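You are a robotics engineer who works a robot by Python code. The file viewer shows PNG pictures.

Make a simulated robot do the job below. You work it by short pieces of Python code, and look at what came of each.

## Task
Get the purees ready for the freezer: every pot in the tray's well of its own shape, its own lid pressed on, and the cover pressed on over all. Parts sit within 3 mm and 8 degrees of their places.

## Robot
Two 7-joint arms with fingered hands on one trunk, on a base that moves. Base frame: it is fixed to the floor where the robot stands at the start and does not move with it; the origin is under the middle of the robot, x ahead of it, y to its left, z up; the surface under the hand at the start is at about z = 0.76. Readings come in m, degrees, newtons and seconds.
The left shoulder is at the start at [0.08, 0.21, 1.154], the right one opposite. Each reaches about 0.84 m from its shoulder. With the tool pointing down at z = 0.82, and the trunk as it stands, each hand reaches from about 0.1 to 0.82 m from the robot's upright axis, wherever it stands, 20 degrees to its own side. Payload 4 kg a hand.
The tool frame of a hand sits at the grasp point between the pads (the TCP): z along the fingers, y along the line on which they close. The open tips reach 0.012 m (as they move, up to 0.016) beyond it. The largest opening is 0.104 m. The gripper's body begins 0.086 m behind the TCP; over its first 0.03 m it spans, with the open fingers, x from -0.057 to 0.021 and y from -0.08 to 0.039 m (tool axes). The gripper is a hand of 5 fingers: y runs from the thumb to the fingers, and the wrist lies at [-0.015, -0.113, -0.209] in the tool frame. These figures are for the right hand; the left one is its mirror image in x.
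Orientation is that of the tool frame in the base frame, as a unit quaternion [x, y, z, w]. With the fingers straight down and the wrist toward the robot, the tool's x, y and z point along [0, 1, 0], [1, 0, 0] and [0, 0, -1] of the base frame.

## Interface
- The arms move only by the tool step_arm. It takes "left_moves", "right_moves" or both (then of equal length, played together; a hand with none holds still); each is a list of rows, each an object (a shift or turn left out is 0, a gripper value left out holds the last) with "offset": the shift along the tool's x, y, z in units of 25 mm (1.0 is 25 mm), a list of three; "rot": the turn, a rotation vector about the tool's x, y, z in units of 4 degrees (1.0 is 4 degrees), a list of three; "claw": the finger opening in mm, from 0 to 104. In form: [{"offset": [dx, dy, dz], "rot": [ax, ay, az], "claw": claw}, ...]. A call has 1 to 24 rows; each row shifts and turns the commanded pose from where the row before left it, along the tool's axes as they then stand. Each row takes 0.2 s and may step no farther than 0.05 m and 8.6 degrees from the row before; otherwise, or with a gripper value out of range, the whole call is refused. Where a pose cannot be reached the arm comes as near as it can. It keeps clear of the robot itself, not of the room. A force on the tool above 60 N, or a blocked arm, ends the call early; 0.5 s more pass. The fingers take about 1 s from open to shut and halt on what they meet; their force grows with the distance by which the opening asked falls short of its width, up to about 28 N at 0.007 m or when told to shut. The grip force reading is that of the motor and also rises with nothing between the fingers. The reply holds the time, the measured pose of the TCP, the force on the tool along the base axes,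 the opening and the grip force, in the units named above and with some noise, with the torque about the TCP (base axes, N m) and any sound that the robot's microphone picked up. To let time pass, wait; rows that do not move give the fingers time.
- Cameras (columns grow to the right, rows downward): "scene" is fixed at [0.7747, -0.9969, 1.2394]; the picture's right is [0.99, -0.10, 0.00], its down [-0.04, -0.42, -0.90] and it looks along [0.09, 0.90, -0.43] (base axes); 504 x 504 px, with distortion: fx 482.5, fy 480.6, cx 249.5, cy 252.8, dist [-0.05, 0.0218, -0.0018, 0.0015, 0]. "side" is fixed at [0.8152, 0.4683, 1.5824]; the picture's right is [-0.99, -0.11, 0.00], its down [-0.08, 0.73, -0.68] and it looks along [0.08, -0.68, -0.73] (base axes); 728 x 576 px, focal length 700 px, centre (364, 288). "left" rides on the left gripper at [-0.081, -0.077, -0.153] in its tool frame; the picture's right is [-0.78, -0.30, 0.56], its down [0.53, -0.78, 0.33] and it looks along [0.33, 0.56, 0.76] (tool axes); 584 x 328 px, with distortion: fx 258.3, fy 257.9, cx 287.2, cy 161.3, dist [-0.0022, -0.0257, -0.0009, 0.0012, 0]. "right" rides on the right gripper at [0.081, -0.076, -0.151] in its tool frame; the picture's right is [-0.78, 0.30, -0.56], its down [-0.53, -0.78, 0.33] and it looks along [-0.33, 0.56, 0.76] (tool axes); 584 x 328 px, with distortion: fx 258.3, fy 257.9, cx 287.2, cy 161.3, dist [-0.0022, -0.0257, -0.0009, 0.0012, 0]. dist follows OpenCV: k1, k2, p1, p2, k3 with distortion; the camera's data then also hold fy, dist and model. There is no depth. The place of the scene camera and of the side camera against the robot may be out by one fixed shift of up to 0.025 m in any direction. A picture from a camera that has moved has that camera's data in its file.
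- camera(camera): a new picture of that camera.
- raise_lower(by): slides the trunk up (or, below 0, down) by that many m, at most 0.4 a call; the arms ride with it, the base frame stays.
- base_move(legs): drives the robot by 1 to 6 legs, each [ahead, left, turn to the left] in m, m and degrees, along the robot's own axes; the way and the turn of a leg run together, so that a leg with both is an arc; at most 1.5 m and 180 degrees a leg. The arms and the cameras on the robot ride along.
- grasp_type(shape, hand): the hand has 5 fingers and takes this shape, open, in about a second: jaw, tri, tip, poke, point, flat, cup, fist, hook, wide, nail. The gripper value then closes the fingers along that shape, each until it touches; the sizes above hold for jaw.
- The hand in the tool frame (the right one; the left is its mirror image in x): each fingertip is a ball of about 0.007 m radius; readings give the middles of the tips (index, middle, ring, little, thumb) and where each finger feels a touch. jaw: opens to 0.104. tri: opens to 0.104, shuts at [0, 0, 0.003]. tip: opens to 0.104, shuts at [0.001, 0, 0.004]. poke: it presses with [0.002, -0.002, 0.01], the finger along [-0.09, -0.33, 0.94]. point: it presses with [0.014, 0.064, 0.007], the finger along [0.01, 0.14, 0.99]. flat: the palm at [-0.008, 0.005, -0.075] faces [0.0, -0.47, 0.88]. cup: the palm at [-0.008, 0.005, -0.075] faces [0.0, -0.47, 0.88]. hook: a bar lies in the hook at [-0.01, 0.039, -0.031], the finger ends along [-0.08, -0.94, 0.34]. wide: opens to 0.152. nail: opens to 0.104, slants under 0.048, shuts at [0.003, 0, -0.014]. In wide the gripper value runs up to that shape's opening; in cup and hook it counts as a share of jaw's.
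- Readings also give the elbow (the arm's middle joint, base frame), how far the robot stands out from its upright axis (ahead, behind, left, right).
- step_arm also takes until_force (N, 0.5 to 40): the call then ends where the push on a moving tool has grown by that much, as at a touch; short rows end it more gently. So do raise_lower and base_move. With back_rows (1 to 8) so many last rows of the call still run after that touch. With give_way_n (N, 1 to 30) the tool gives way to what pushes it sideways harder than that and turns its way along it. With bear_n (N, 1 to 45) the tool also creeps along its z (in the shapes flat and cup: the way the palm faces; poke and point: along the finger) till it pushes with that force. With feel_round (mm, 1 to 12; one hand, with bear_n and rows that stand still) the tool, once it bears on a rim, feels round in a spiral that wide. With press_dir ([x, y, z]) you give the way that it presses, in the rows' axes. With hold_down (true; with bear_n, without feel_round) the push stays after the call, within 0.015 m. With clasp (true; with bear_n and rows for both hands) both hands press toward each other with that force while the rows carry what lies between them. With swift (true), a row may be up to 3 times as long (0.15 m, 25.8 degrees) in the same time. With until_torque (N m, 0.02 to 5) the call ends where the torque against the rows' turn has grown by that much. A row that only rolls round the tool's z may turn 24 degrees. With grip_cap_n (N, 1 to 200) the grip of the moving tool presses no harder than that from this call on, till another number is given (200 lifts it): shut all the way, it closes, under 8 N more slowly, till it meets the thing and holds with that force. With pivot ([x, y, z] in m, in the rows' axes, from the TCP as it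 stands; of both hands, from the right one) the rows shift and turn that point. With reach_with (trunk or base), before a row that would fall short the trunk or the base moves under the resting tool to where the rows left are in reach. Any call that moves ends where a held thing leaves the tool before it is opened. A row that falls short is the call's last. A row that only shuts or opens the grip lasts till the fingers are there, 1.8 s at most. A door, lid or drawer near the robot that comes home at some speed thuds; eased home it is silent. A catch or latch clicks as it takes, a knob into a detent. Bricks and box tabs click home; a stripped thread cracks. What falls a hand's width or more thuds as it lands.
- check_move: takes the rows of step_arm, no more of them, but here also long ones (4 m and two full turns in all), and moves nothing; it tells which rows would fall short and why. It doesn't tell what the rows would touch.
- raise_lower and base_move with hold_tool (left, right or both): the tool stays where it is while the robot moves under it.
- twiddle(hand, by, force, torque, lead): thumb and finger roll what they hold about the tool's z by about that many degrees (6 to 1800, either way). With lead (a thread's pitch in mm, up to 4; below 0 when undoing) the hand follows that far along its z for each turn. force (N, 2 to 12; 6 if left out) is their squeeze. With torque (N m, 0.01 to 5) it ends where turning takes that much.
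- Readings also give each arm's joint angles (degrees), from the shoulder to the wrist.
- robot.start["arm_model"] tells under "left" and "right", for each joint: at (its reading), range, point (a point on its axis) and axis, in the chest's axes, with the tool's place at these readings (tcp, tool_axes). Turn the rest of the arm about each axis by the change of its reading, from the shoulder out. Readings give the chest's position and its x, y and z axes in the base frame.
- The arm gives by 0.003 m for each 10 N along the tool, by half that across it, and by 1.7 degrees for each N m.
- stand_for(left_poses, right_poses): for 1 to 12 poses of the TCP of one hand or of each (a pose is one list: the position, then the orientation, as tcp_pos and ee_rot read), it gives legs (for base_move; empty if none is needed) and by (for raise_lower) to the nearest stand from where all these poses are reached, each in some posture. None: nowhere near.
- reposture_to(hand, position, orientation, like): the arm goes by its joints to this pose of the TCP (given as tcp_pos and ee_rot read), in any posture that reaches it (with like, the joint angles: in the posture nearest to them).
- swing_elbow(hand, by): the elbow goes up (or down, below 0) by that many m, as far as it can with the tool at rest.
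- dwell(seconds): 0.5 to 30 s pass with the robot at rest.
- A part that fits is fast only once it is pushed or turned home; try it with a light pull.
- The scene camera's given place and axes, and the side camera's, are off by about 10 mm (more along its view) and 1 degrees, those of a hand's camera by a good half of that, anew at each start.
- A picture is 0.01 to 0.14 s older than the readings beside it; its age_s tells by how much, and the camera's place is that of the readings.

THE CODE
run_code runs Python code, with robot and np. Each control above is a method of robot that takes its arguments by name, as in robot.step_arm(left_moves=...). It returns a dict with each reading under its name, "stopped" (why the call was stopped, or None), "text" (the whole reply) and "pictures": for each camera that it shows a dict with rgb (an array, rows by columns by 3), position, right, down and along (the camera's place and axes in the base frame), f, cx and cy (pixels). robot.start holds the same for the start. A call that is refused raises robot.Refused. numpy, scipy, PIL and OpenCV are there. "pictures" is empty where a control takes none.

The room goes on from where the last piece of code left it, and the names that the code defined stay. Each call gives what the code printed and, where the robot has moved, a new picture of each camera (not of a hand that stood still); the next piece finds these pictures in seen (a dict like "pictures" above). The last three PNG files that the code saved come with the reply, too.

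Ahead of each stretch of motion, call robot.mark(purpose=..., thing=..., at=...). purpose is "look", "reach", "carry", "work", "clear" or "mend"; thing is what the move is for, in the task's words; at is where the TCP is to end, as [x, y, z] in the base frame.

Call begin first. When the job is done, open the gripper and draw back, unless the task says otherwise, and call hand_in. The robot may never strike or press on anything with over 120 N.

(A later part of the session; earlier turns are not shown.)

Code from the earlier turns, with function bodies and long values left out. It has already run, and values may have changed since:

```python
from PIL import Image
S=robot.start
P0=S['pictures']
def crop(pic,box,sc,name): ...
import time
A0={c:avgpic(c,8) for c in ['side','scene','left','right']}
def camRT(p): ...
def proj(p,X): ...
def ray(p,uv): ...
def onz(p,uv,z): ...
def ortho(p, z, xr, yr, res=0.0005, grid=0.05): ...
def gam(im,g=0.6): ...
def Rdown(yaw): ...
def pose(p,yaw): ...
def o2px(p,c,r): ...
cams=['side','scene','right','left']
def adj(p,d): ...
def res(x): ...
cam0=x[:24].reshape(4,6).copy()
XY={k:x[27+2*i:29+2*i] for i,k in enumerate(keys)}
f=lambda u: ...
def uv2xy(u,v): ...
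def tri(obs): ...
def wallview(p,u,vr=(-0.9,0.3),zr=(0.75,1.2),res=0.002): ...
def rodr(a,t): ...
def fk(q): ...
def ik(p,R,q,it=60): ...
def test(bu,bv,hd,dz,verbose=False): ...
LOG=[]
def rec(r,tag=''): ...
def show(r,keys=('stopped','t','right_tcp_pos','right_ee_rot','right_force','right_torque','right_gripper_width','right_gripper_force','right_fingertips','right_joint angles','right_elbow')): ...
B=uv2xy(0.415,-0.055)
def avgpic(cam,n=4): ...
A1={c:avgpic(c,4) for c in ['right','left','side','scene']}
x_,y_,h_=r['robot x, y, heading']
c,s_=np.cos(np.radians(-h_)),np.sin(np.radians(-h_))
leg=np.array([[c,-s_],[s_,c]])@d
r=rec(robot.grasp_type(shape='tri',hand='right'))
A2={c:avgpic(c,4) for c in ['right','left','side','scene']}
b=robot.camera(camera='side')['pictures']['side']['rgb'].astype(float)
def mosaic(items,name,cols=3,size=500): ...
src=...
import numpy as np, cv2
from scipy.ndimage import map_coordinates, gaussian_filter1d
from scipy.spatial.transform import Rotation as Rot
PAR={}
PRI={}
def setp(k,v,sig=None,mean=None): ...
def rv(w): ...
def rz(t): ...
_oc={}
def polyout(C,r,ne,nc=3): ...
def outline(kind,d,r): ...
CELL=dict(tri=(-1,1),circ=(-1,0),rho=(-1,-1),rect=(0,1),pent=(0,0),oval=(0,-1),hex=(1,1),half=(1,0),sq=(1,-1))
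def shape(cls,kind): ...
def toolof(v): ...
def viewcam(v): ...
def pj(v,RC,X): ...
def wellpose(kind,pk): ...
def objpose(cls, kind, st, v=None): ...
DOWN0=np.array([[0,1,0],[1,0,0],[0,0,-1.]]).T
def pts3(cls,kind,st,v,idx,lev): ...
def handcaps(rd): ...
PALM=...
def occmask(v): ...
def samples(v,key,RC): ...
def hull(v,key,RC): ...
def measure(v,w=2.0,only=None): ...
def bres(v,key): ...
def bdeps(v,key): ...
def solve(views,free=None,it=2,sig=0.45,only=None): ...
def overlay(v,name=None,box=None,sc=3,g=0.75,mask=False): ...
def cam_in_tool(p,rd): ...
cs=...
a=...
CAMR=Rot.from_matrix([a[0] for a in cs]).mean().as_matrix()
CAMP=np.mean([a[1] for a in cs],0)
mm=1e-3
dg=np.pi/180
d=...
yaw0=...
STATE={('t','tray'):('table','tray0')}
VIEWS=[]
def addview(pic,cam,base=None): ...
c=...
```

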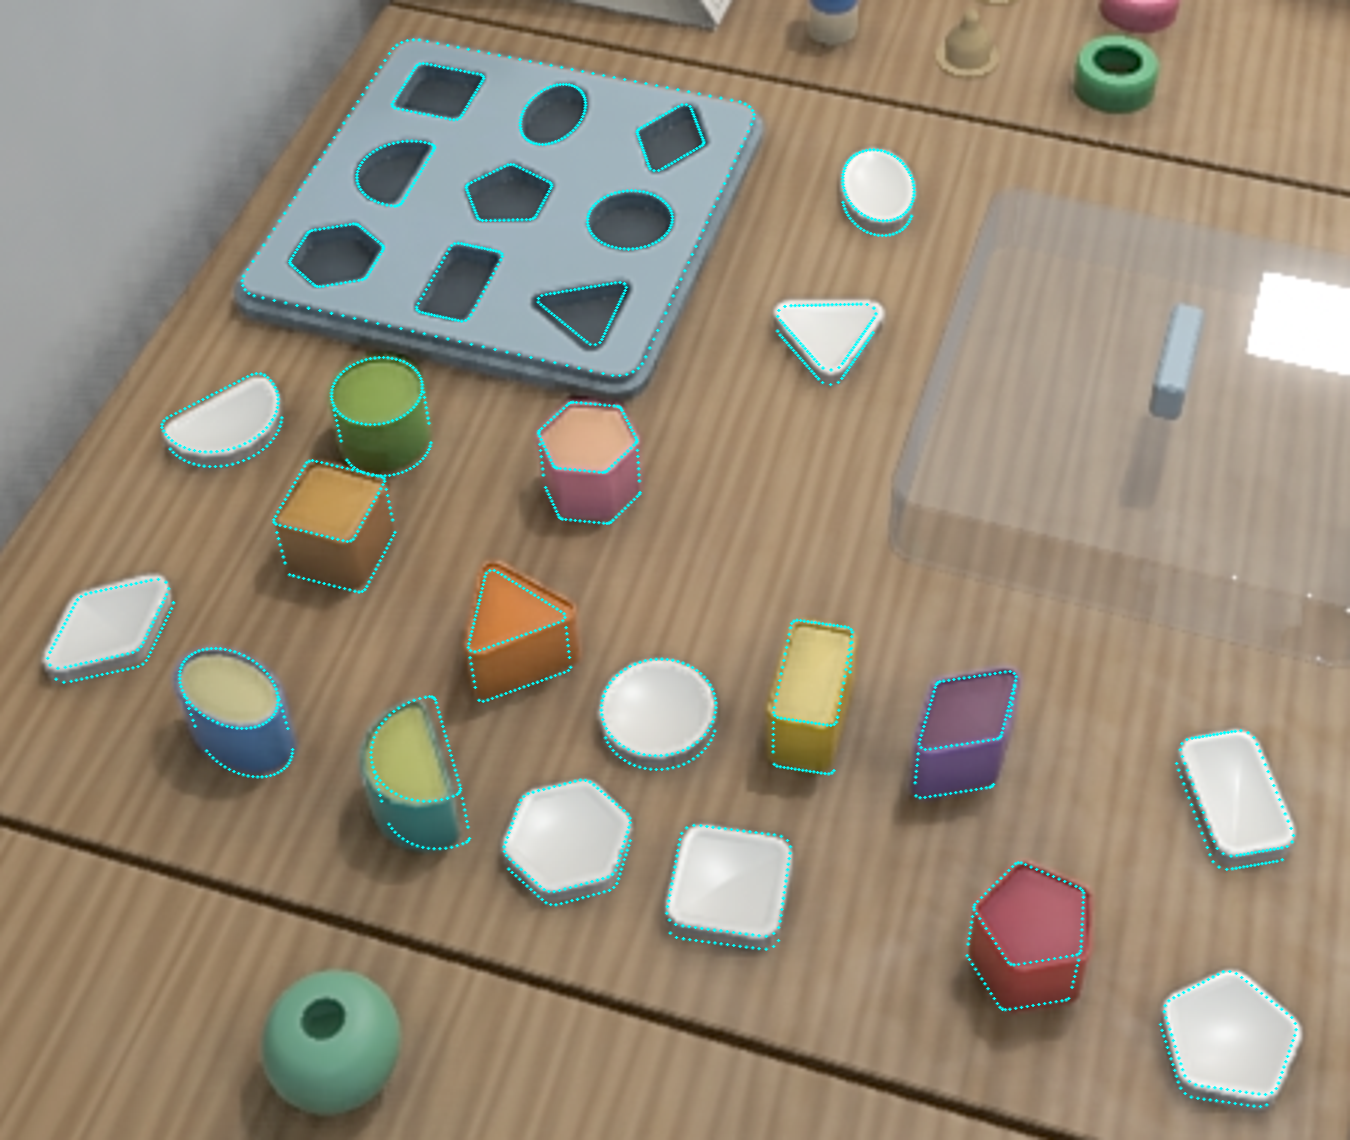

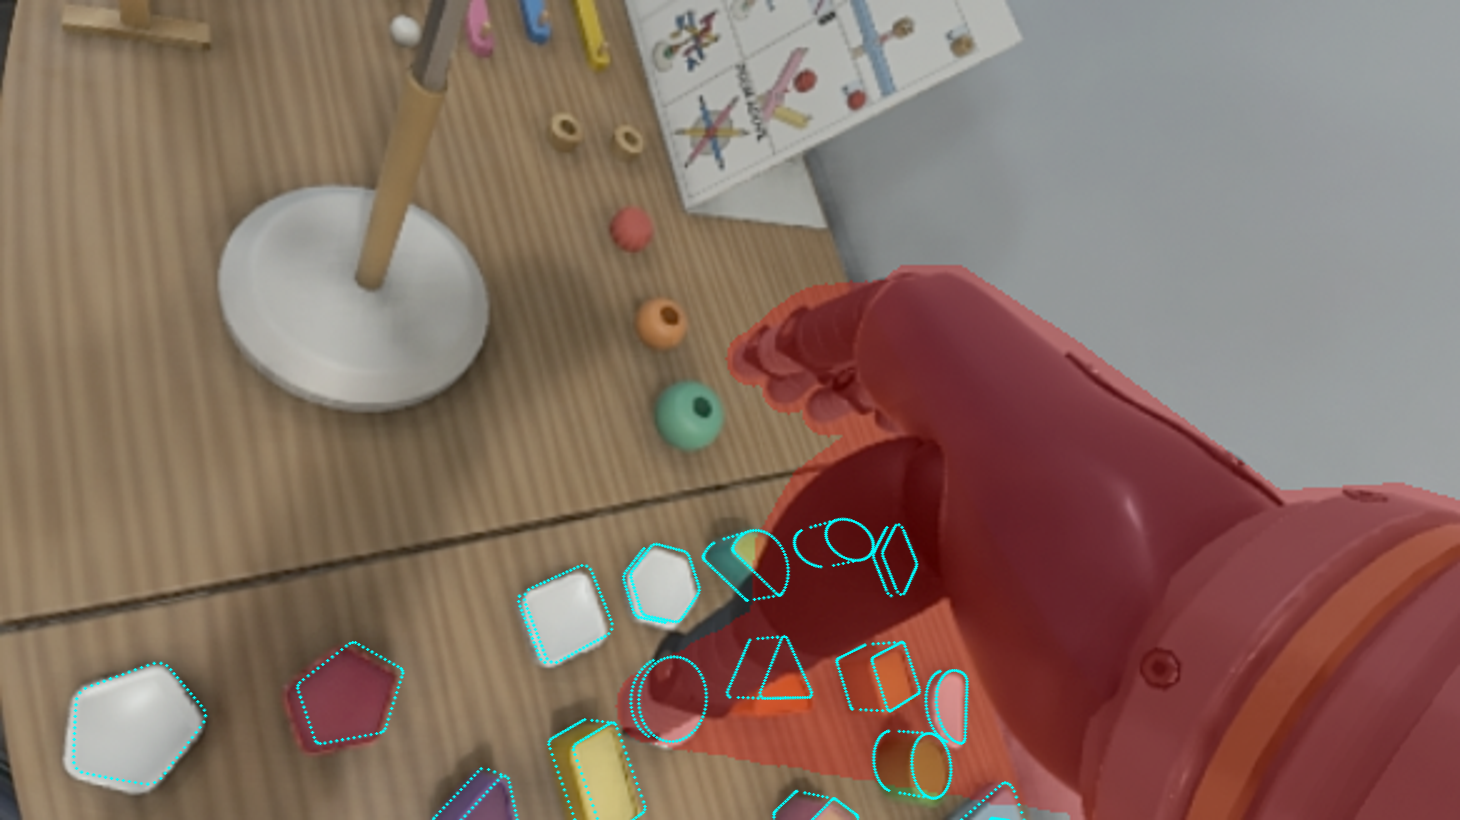

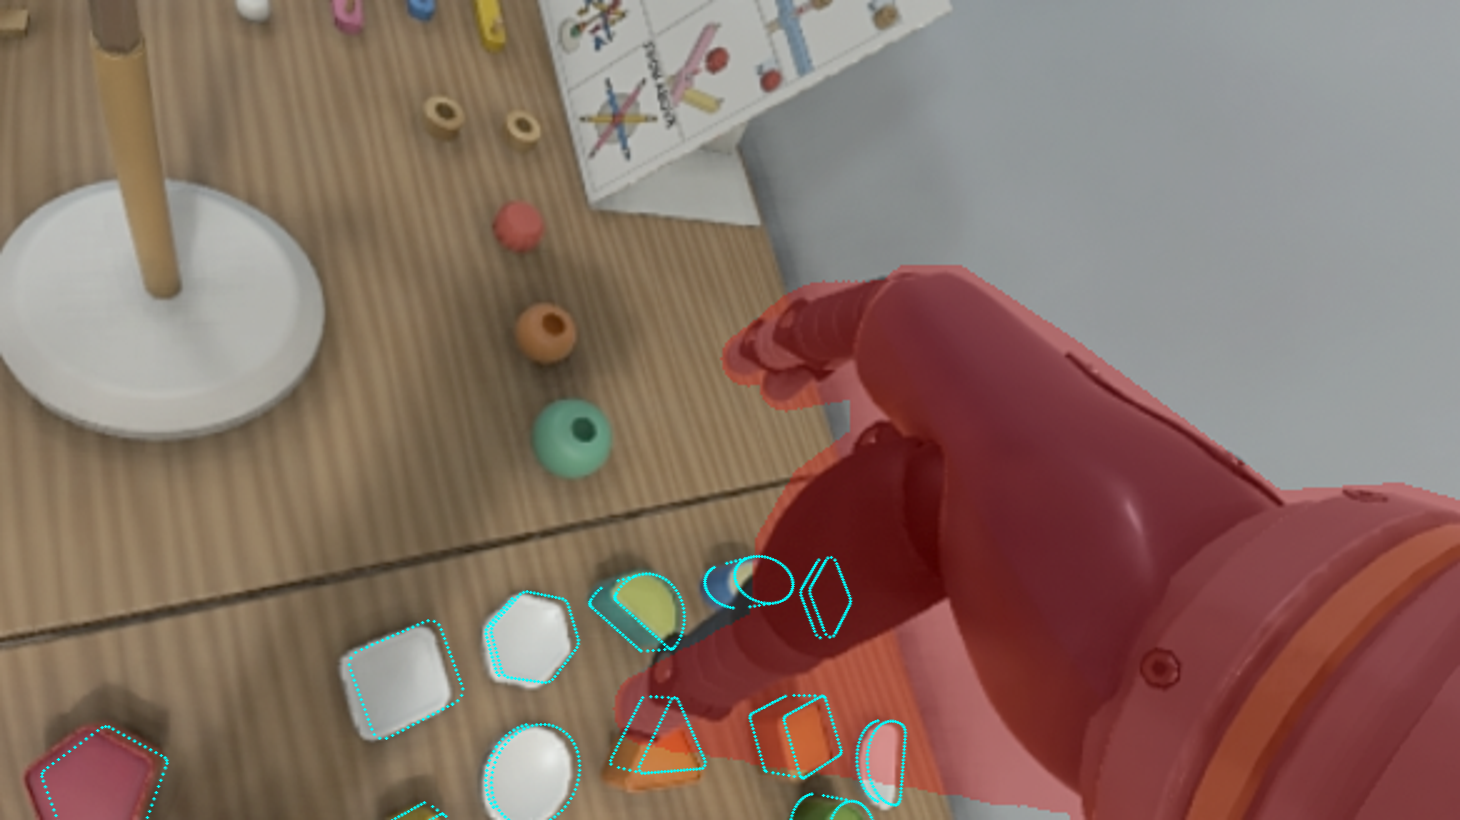

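```python
src=src.replace("C.append((np.array([0.006,-0.05,-0.115]),tips[4],0.022,0.0085)); return C","tb=np.array([0.004,-0.032,-0.09]); tm=tb+0.72*(tips[4]-tb)+[0,-0.002,0]; C+=[(tb,tm,0.015,0.011),(tm,tips[4],0.011,0.0085)]; return C")
src=src.replace("PAR={}; PRI={}","PAR=globals().get('PAR',{}); PRI=globals().get('PRI',{})"); exec(src)
print(P0['right']['position'],A0['right']['position'],P0['right']['along'],A0['right']['along'])
print(A1['right']['position'],A2['right']['position'],A1['right']['along'],A2['right']['along'])
def rep(names):
    for k in names: print(k,np.round(PAR[k]*1000,2) if not k.startswith('b_') else PAR[k].round(2), np.round(SD.get(k,0)*1000,2))
def rms(views):
    for v in views:
        if v['blk']: print(v['id'],v['cam'],{c:round(float(np.sqrt(np.mean(np.concatenate([bres(v,k) for k in v['blk'] if k[0]==c])**2))),2) for c in 'wtlpc' if any(k[0]==c for k in v['blk'])})
t0=time.time()
for w in (3,2.5,2):
    measure(VIEWS[0],w); solve(VIEWS[:1],lambda d:d[:2] in('d_','p_','l_','wo','tr') or d in('off_w','off_l','rc'))
for w in (4,3,2):
    for v in VIEWS[1:]: measure(v,w)
    solve(VIEWS[1:],lambda d:d[:3] in('cam','jit','bas'))
for w in (2.5,2,1.5,1.5):
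    for v in VIEWS: measure(v,w)
    SD=solve(VIEWS)
print(time.time()-t0); rms(VIEWS)
GL=[k for k in PAR if k[:2] in('d_','h_') or k[:3] in('off','cam','bas') or k in('rc','ztab','pitch','tray0','wo_tri','wo_pent','wo_half','floor')]
rep(GL)
overlay(VIEWS[0],'a.png',(110,170,560,550),3.3); overlay(VIEWS[2],'b.png',(20,0,400,140),4); overlay(VIEWS[5],'c.png',(0,160,400,328),4,mask=True)
```

```text
[ 0.4576 -0.1449  1.1269] [ 0.4576 -0.1449  1.1269] [ 0.5551 -0.336  -0.7609] [ 0.5551 -0.336  -0.7609]
[0.7471 0.0698 1.1666] [0.8448 0.0598 1.1667] [ 0.6394  0.0981 -0.7625] [ 0.6393  0.0995 -0.7624]
6.710091829299927
0 side {'w': 0.17, 't': 0.16, 'l': 0.31, 'p': 0.59}
1 scene {'w': 0.16, 't': 0.21, 'l': 0.32, 'p': 0.59}
2 right {'w': 0.2, 't': 0.19, 'l': 0.31, 'p': 0.55}
3 left {'l': 0.3, 'p': 0.3}
4 right {'t': 0.11, 'l': 0.39, 'p': 0.53}
5 right {'l': 0.45, 'p': 0.69}
cam_side [-5.83  7.88 15.49 -1.47  7.04  6.56] [3.29 3.38 3.98 0.85 3.01 3.07]
cam_scene [-1.32 19.67 10.97  1.57 -8.05  1.36] [6.35 4.69 8.28 0.72 3.81 1.83]
cam_right [  0.55   2.27 -14.63  -1.81   6.95   3.25] [3.45 3.04 3.31 2.77 1.91 3.41]
cam_left [ 5.3  -3.06  8.6  -0.25 -5.24 10.37] [2.92 2.88 3.13 3.42 3.17 4.03]
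d_circ [22.64] [0.17]
d_oval [16.69 27.06] [0.17 0.24]
d_tri [17.51] [0.14]
d_pent [21.43] [0.15]
d_hex [21.99] [0.17]
d_sq [20.69] [0.16]
d_rect [14.74 26.64] [0.13 0.2 ]
d_rho [20.02 30.06] [0.2  0.24]
d_half [16.16 26.87] [0.16 0.25]
rc [6.32] [0.16]
off_w [1.15] [0.15]
off_l [3.21] [0.09]
d_tray [111.38  11.89] [0.74 0.87]
d_cover [120.  20.] 0
ztab [759.12] [4.3]
h_p [35.51] [0.33]
h_l [8.28] [0.22]
h_t [15.8] [0.25]
h_c [45.] 0
floor [4.] 0
pitch [71.96] [0.47]
wo_tri [0.01 0.02] [0.21 0.09]
wo_pent [ 0.02 -0.01] [0.18 0.09]
wo_half [1.47 0.02] [0.2  0.09]
tray0 [1067.77 -373.95 -176.25] [5.08 5.57 4.22]
base0 [-0.32  0.88 -0.39] [1.77 1.75 1.83]
base1 [-0.71  1.26  0.58] [0.94 1.17 1.75]
at 7 s; pictures: a.png, b.png, c.png
```

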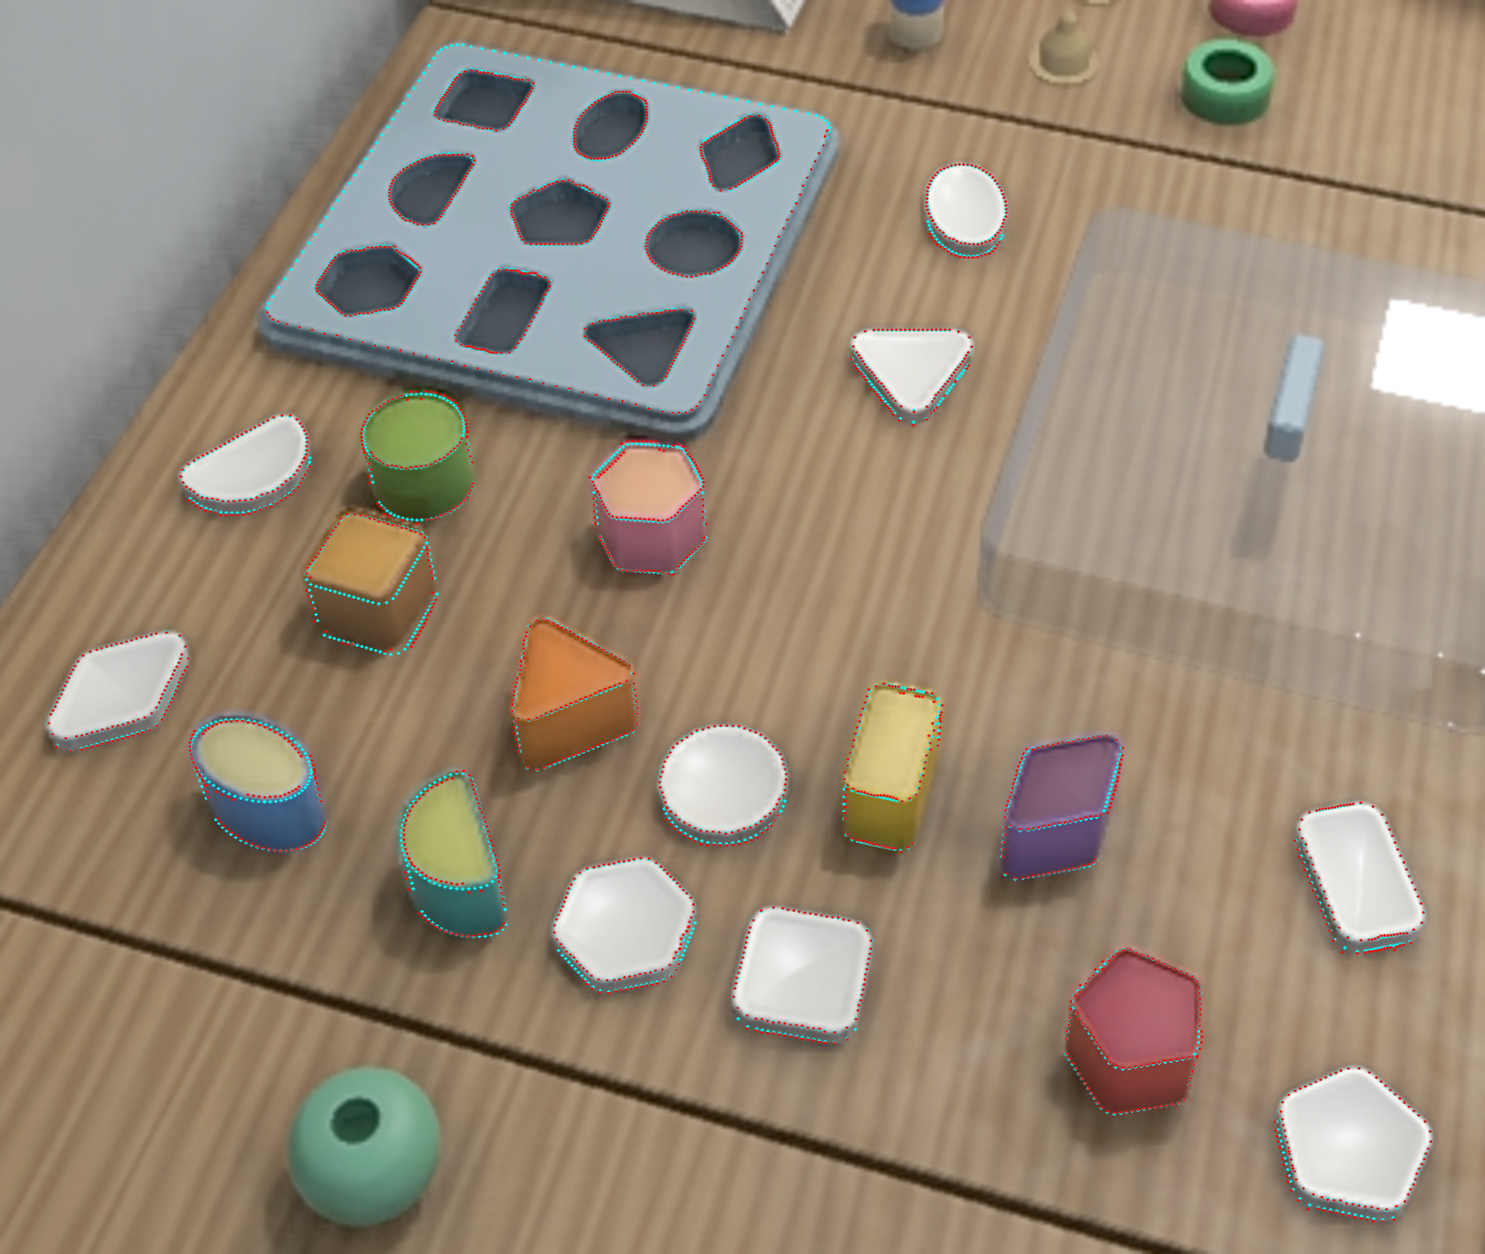

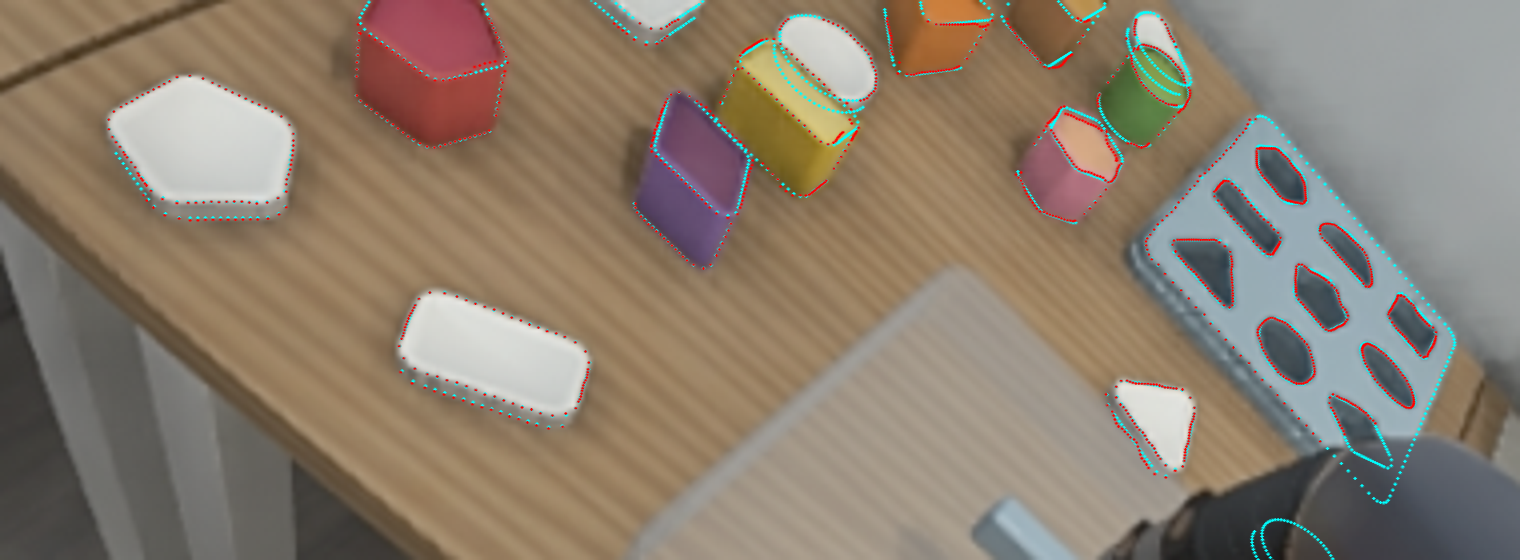

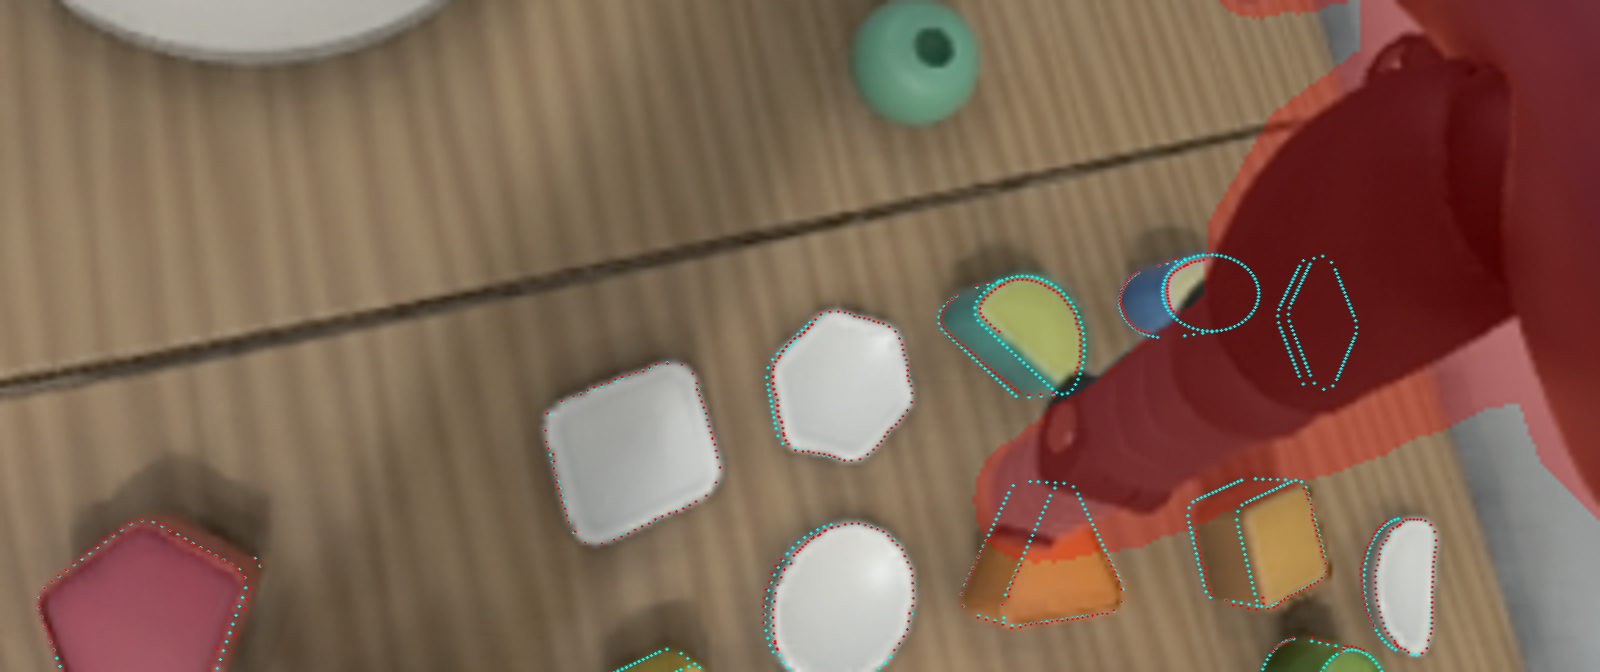

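```python
CAMP=np.array([0.0808,-0.0757,-0.1508])
for v in VIEWS:
    if v.get('jit'): setp(v['jit'],np.zeros(6),[0.15*mm]*3+[0.03*dg]*3)
PAIRS=[]
def toolnow():
    p=robot.camera(camera='right')['pictures']['right']; R,c=camRT(p); Rt=R.T@CAMR; return c-Rt@CAMP,Rt
def Rd(yaw): return rz(yaw)@DOWN0
def yawof(Rt): return np.arctan2(Rt[1,1],Rt[0,1])
def torows(p,R,poses,claws=None):
    rows=[]
    for i,(p2,R2) in enumerate(poses):
        row={'offset':[float(a) for a in R.T@(p2-p)/0.025],'rot':[float(a) for a in np.degrees(Rot.from_matrix(R.T@R2).as_rotvec())/4]}
        if claws is not None and claws[i] is not None: row['claw']=float(claws[i])
        rows.append(row); p,R=p2,R2
    return rows
def flow(p,R,way,R2,vmax=0.04,wmax=7.5,blend=0.05,turn=(0.0,1.0),nmin=3,ease=(1.5,2.0)):
    # a smooth path through the way points with rounded corners, eased at both ends
    W=[np.array(p,float)]+[np.array(w,float) for w in way]; pts=[W[0]]
    for i in range(1,len(W)-1):
        a,b,c=W[i-1],W[i],W[i+1]; la,lc=np.linalg.norm(b-a),np.linalg.norm(c-b)
        da=min(blend,la*(0.6 if i==1 else 0.5)); dc=min(blend,lc*(0.6 if i==len(W)-2 else 0.5)); A=b+(a-b)*da/max(la,1e-9); C=b+(c-b)*dc/max(lc,1e-9)
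        pts+=[(1-t)**2*A+2*t*(1-t)*b+t*t*C for t in np.linspace(0,1,12)]
    pts.append(W[-1]); pts=np.array(pts); s=np.r_[0,np.cumsum(np.linalg.norm(np.diff(pts,axis=0),axis=1)+1e-9)]; L=s[-1]
    ss=np.linspace(0,1,400); P=np.stack([np.interp(ss*L,s,pts[:,k]) for k in range(3)],1)
    w=Rot.from_matrix(R2@R.T).as_rotvec(); f=np.clip((ss-turn[0])/(turn[1]-turn[0]),0,1); f=0.5*f+0.5*f*f*(3-2*f)
    cost=np.r_[0,np.cumsum(np.maximum(np.diff(ss)*L/vmax,np.diff(f)*np.degrees(np.linalg.norm(w))/wmax))]
    n=max(nmin,int(np.ceil(cost[-1]+(ease[0]+ease[1])/2))); t=(np.arange(n*20)+.5)/20; vel=np.minimum(1,np.minimum(t/max(ease[0],1e-3),(n-t)/max(ease[1],1e-3))); d=np.cumsum(vel)[19::20]; d=d/d[-1]*cost[-1]
    sk=np.interp(d,cost,ss); return [(np.array([np.interp(k,ss,P[:,j]) for j in range(3)]),rv(w*np.interp(k,ss,f))@R) for k in sk],sk
def step(rows,tag='',**kw):
    r=None
    for i in range(0,len(rows),24):
        r=rec(robot.step_arm(right_moves=rows[i:i+24],**kw),tag)
        if r['stopped']: print('STOPPED:',r['stopped']); break
    extra=[l for l in r['text'].split('\n') if not l.startswith(('t:','left_','right_','trunk','robot x','stands','chest'))]
    if extra: print('TEXT:',extra)
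    return r
def go(way,R2,claw=None,claw_at=0.3,check=True,kw={},**fk_):
    p,R=toolnow(); poses,sk=flow(p,R,way,R2,**fk_)
    rows=torows(p,R,poses,[claw if (claw is not None and k>=claw_at) else None for k in sk])
    if check and len(rows)<=24:
        c=robot.check_move(right_moves=rows); print('check:',c['text'][:300])
    r=step(rows,'go',**kw); p2,Rn=toolnow()
    print('rows',len(rows),'err mm',np.round((p2-way[-1])*1000,2),'deg',np.round(np.degrees(Rot.from_matrix(Rn@R2.T).as_rotvec()),2),'elbow',np.round(r['right_elbow'],3),'chest z',r['chest position'][2],'F',r['right_force'],'t',r['t']); return r
def snap(cams=('right',),n=2):
    out=[]
    for c in cams:
        pic=avgpic(c,n); out.append(addview(pic,c))
        if c=='right': PAIRS.append(cam_in_tool(pic,pic['read']))
    return out
def obj(cls,kind): R,o,h,_=objpose(cls,kind,STATE[(cls,kind)]); return o,np.arctan2(R[1,0],R[0,0])
o,_=obj('p','circ'); print(o)
robot.mark(purpose='reach',thing='round green pot',at=[float(o[0]),float(o[1]),float(o[2]-0.008)])
r=go([o+[-0.02,0.02,0.12],o+[0,0,0.045]],Rd(-10*dg),claw=68,turn=(0,0.9))
print(r['pictures'].keys()); show(r)
vs=snap(('right','side','scene')); overlay(vs[0],'a.png',None,2.5,mask=True)
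```

```text
[ 1.0973 -0.2041  0.7946]
check: every row is in reach
right fingertips at the last pose, as now bent (base frame): [[1.155, -0.207, 0.838], [1.153, -0.225, 0.837], [1.084, -0.229, 0.892], [1.082, -0.241, 0.897], [1.037, -0.196, 0.839]]
TEXT: ["right joints allow a turn about the tool's z of: [120.0, -130.0]"]
rows 11 err mm [-0.63 -1.35  1.76] deg [ 0.18 -0.16  0.06] elbow [ 0.71  -0.191  0.917] chest z 1.1938 F [-0.5, 0.4, 0.7] t 10.0
dict_keys([])
{'stopped': None, 't': 10.0, 'right_tcp_pos': [1.0963, -0.2038, 0.842], 'right_ee_rot': [0.765, 0.644, 0.002, 0.0], 'right_force': [-0.5, 0.4, 0.7], 'right_torque': [0.01, -0.04, 0.0], 'right_gripper_width': 0.0672, 'right_gripper_force': 0.2, 'right_fingertips': [[0.0085, 0.0407, 0.0037], [-0.0091, 0.0408, 0.0039], [-0.0247, -0.0077, -0.0547], [-0.036, -0.0079, -0.062], [0.0003, -0.042, 0.0036]], 'right_joint angles': [22.1, 27.3, 18.0, 86.5, -13.6, -75.5, 7.8], 'right_elbow': [0.7099, -0.1907, 0.9173]}
at 10 s; pictures: scene, right, side, a.png
```

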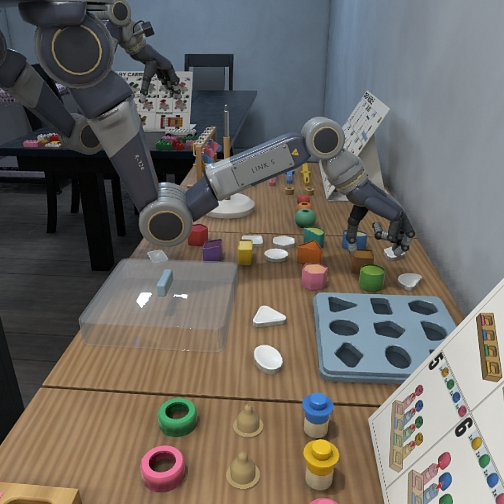

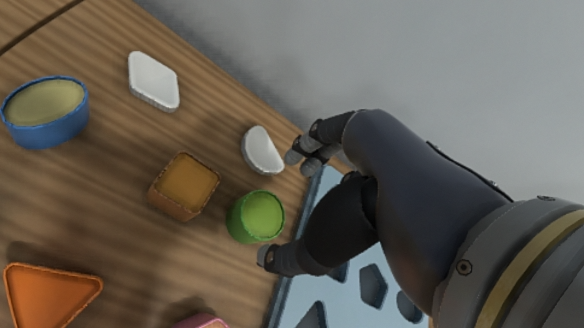

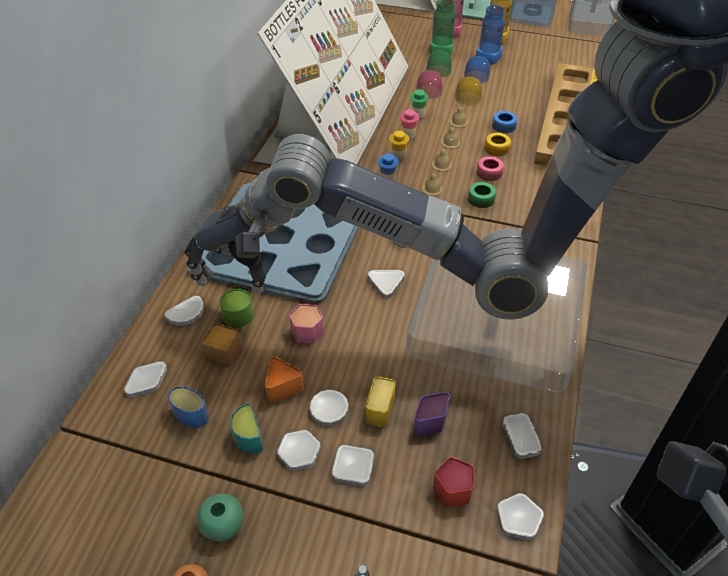

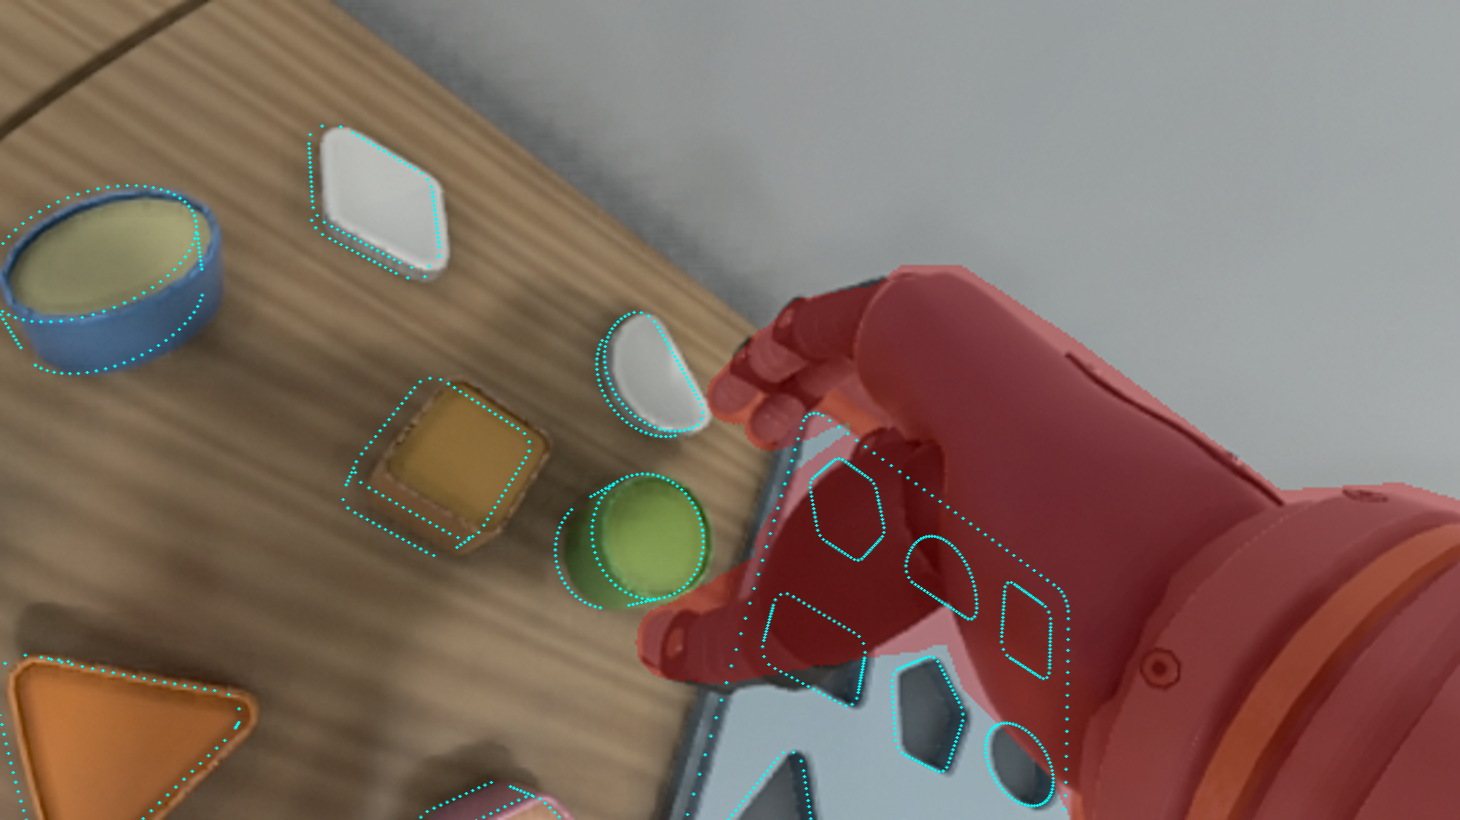

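```python
src=src.replace("""    P,N=outline(kind,PAR['d_'+kind],float(PAR['rc'][0]))
    return (P,N) if cls=='p' else (P+PAR['off_'+cls][0]*N,N)""","""    d=PAR['d_'+kind]; off=0. if cls=='p' else PAR['off_'+cls][0]; r=float(PAR['rc_'+cls][0])
    if kind in('circ','oval'): P,N=outline(kind,d,0.); return P+off*N,N
    if kind=='rho': h=d[0]*d[1]/np.hypot(*d); return outline(kind,d*(h+off-r)/h+r,r)
    return outline(kind,d+off,r)""")
src=src.replace("['d_'+key[1],'rc']","['d_'+key[1],'rc_'+key[0]]")
src=src.replace("ar=np.arange(len(k)); k=np.clip","""ar=np.arange(len(k))
        if key[0]=='p':
            big=pkm&(sc>0.33*(pkm*sc).max(1,keepdims=True))&(sc>5); ko=len(s)-1-np.argmax(big[:,::-1],1); k=np.where((typ<=1)&big.any(1),ko,k)
        k=np.clip""")
src=src.replace("tb=np.array([0.004,-0.032,-0.09]); tm=tb+0.72*(tips[4]-tb)+[0,-0.002,0]; C+=[(tb,tm,0.015,0.011),(tm,tips[4],0.011,0.0085)]","tb=np.array([0.004,-0.038,-0.09]); tm=tb+0.72*(tips[4]-tb)+[0,-0.002,0]; C+=[(tb,tm,0.014,0.011),(tm,tips[4],0.011,0.0085)]")
src=src.replace("C+=[(m,mid,0.012,0.011),(mid,t,0.011,0.008)]","dp=0.5*(mid+t)+[0,0.004,0.002]; C+=[(m,mid+[0,0.003,0],0.013,0.012),(mid+[0,0.003,0],dp,0.012,0.011),(dp,t,0.011,0.008)]")
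exec(src); open('fit.py','w').write(src)
setp('rc_p',3.5*mm,2*mm); setp('rc_w',4.5*mm,2*mm); setp('rc_l',7*mm,2*mm); setp('d_rho',[21.5*mm,34*mm],3*mm)
PAR['p_sq_0'][:2]+=[0.003,-0.005]
def lock(v,ws=(6,4,3,2),cls='wtl'):
    j=v['jit']; old=PRI[j]; PRI[j]=(old[0],np.array([5*mm]*3+[1*dg]*3))
    for w in ws: measure(v,w); solve([v],[j],only=[k for k in v['objs'] if k[0] in cls])
    PRI[j]=old; measure(v,2)
lock(vs[0]); print(PAR[vs[0]['jit']])
BA=[v for v in VIEWS if v['id'] not in(vs[1]['id'],vs[2]['id'])]
for w in (4,3):
    for v in BA: measure(v,w,only=[('p','sq')])
    solve(BA,['p_sq_0'])
for w in (2.5,2,1.7,1.7):
    SD=solve(BA)
    for v in BA: measure(v,w)
SD=solve(BA); rms(BA)
GL=[k for k in PAR if k[:2] in('d_','h_') or k[:3] in('off','cam','bas','rc_') or k in('ztab','pitch','tray0','wo_half','floor')]
rep(GL+[v['jit'] for v in BA if v.get('jit')]); print(obj('p','circ'))
overlay(vs[0],'a.png',(0,20,440,328),3.6)
```

```text
[-0.0002  0.0034 -0.0006 -0.0012  0.0021  0.0027]
0 side {'w': 0.18, 't': 0.16, 'l': 0.32, 'p': 0.51}
1 scene {'w': 0.15, 't': 0.2, 'l': 0.33, 'p': 0.54}
2 right {'w': 0.21, 't': 0.2, 'l': 0.31, 'p': 0.49}
3 left {'l': 0.32, 'p': 0.3}
4 right {'t': 0.12, 'l': 0.37, 'p': 0.48}
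5 right {'l': 0.45, 'p': 0.62}
6 right {'w': 0.38, 't': 0.28, 'l': 0.27, 'p': 0.51}
cam_side [-3.32  7.14 17.67 -2.02  5.47  5.1 ] [2.13 2.58 3.15 0.75 2.16 2.09]
cam_scene [-6.49 20.55  9.09  1.73 -9.93 -0.19] [2.51 3.28 2.46 0.68 2.67 1.29]
cam_right [ -0.77   5.52 -16.64  -0.43   6.4    2.2 ] [2.1  1.48 2.69 1.73 1.14 2.36]
cam_left [ 6.96 -0.92  5.93  0.22 -5.76  9.32] [2.37 1.98 2.79 2.62 2.65 2.99]
d_circ [22.74] [0.09]
d_oval [17.1  27.33] [0.09 0.11]
d_tri [17.64] [0.08]
d_pent [21.56] [0.08]
d_hex [22.16] [0.09]
d_sq [20.84] [0.09]
d_rect [14.87 26.82] [0.09 0.12]
d_rho [21.07 36.54] [0.14 0.24]
d_half [16.57 27.14] [0.1  0.15]
off_w [1.04] [0.1]
off_l [3.06] [0.08]
d_tray [111.25  11.77] [0.32 0.86]
d_cover [120.  20.] 0
ztab [759.33] [3.56]
h_p [36.09] [0.24]
h_l [8.12] [0.2]
h_t [15.59] [0.21]
h_c [45.] 0
floor [4.] 0
pitch [71.92] [0.19]
wo_half [1.53 0.  ] [0.2  0.09]
tray0 [1063.44 -376.54 -178.36] [1.22 1.23 2.94]
base0 [ 0.78  0.89 -1.84] [1.31 1.57 1.03]
base1 [-0.77  2.58 -0.53] [0.4  0.62 0.92]
rc_p [6.48] [0.18]
rc_w [7.45] [0.25]
rc_l [9.58] [0.18]
jit2 [ 0.    0.01 -0.    0.53  0.09 -0.1 ] [0.15 0.15 0.15 0.48 0.5  0.51]
jit3 [ 0.   -0.   -0.01 -0.03 -0.    0.03] [0.15 0.15 0.15 0.52 0.52 0.52]
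jit4 [-0.    0.01 -0.05  0.14 -0.1  -0.12] [0.15 0.15 0.14 0.49 0.48 0.51]
jit5 [ 0.01 -0.03  0.09 -0.37 -0.27  0.05] [0.15 0.15 0.14 0.5  0.5  0.49]
jit6 [-0.09  0.1  -0.37 -1.01  0.6   2.2 ] [0.49 0.49 0.38 0.94 1.3  0.86]
(array([ 1.0931, -0.2066,  0.7954]), np.float64(1.5055247277526348e-06))
at 10 s; pictures: a.png
```

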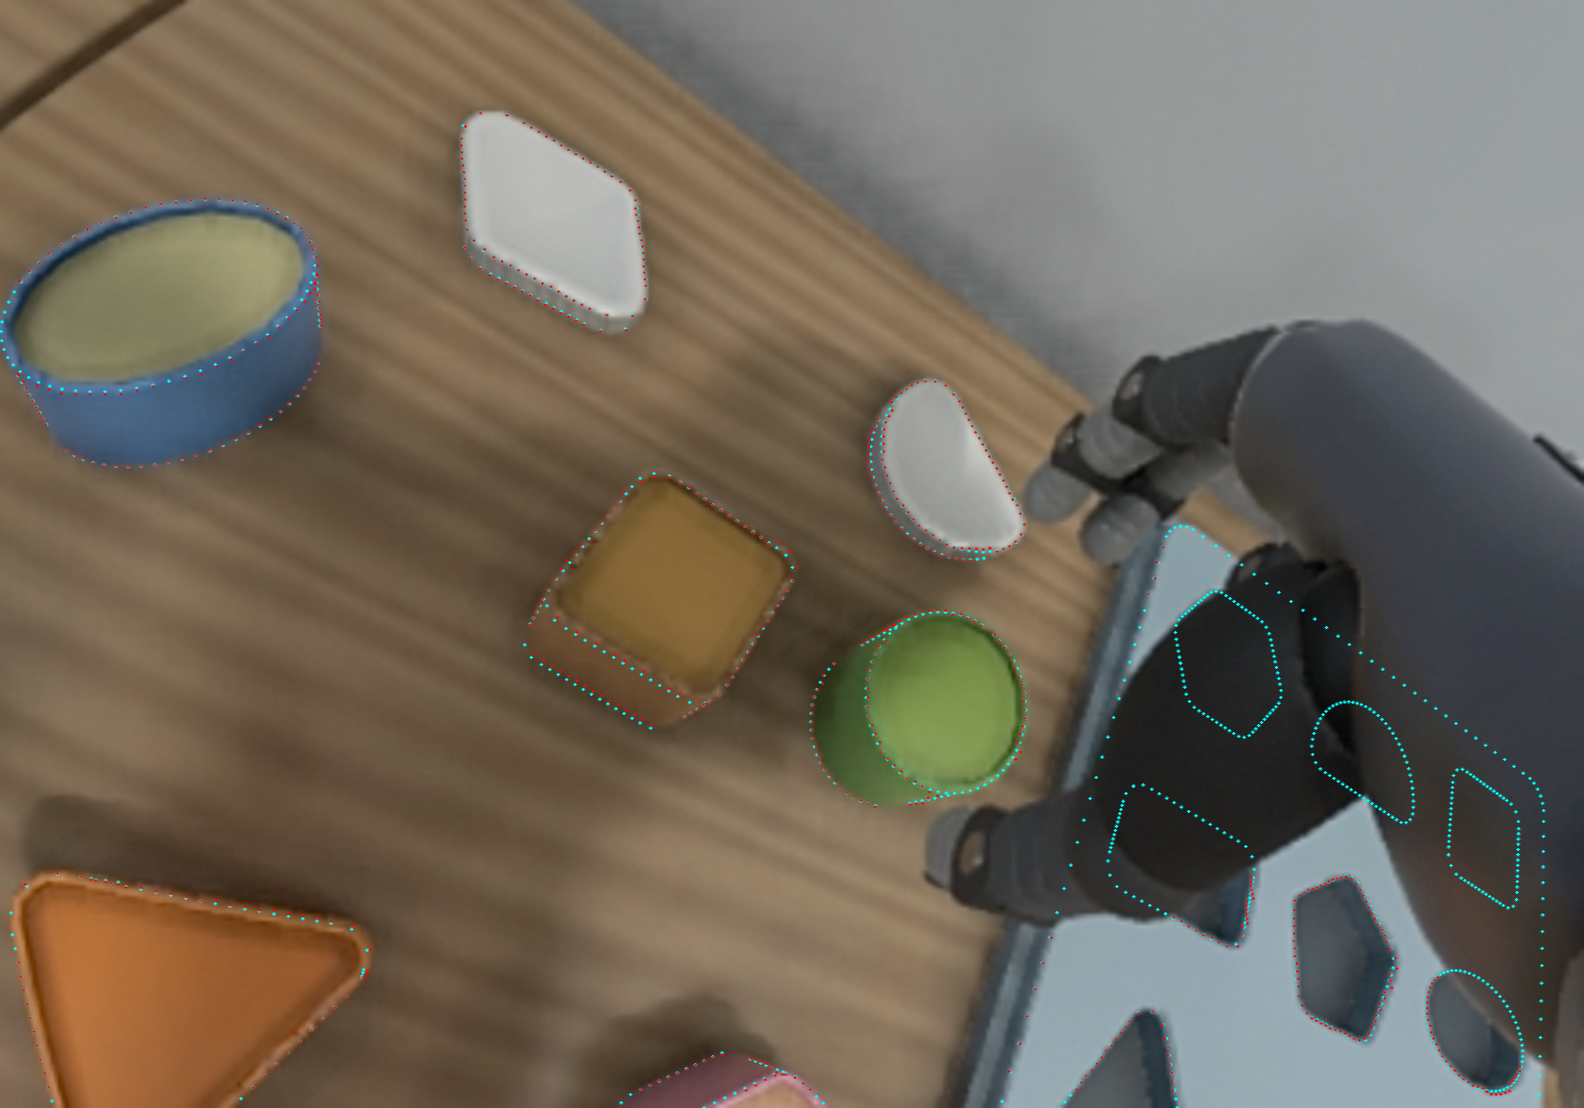

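```python
def tipview(v,box=(230,110,370,310),sc=5):
    o=np.array(Image.fromarray(gam(v['pic']['rgb'],0.7)).crop(box).resize((int((box[2]-box[0])*sc),int((box[3]-box[1])*sc)),Image.BICUBIC)); RC=viewcam(v); Rt,pt=toolof(v)
    rd=v['pic']['read']; rd=rd if 'right_fingertips' in rd else S
    for t in np.array(rd['right_fingertips']):
        if t[2]<-0.03: continue
        X=pt+Rt@t; d=X-RC[1]; d/=np.linalg.norm(d); a=np.cross(d,[0,0,1.]); a/=np.linalg.norm(a); b=np.cross(d,a)
        for k in np.linspace(0,2*np.pi,30):
            u=(pj(v,RC,X+0.007*(np.cos(k)*a+np.sin(k)*b))-box[:2]+.5)*sc-.5; cv2.circle(o,(int(u[0]),int(u[1])),1,(0,255,0),-1)
    return o
Image.fromarray(np.hstack([tipview(VIEWS[5]),tipview(VIEWS[6])])).save('a.png')
print([np.round(p[1],4) for p in PAIRS])
```

```text
[array([ 0.0793, -0.0749, -0.1503])]
at 10 s; pictures: a.png
```

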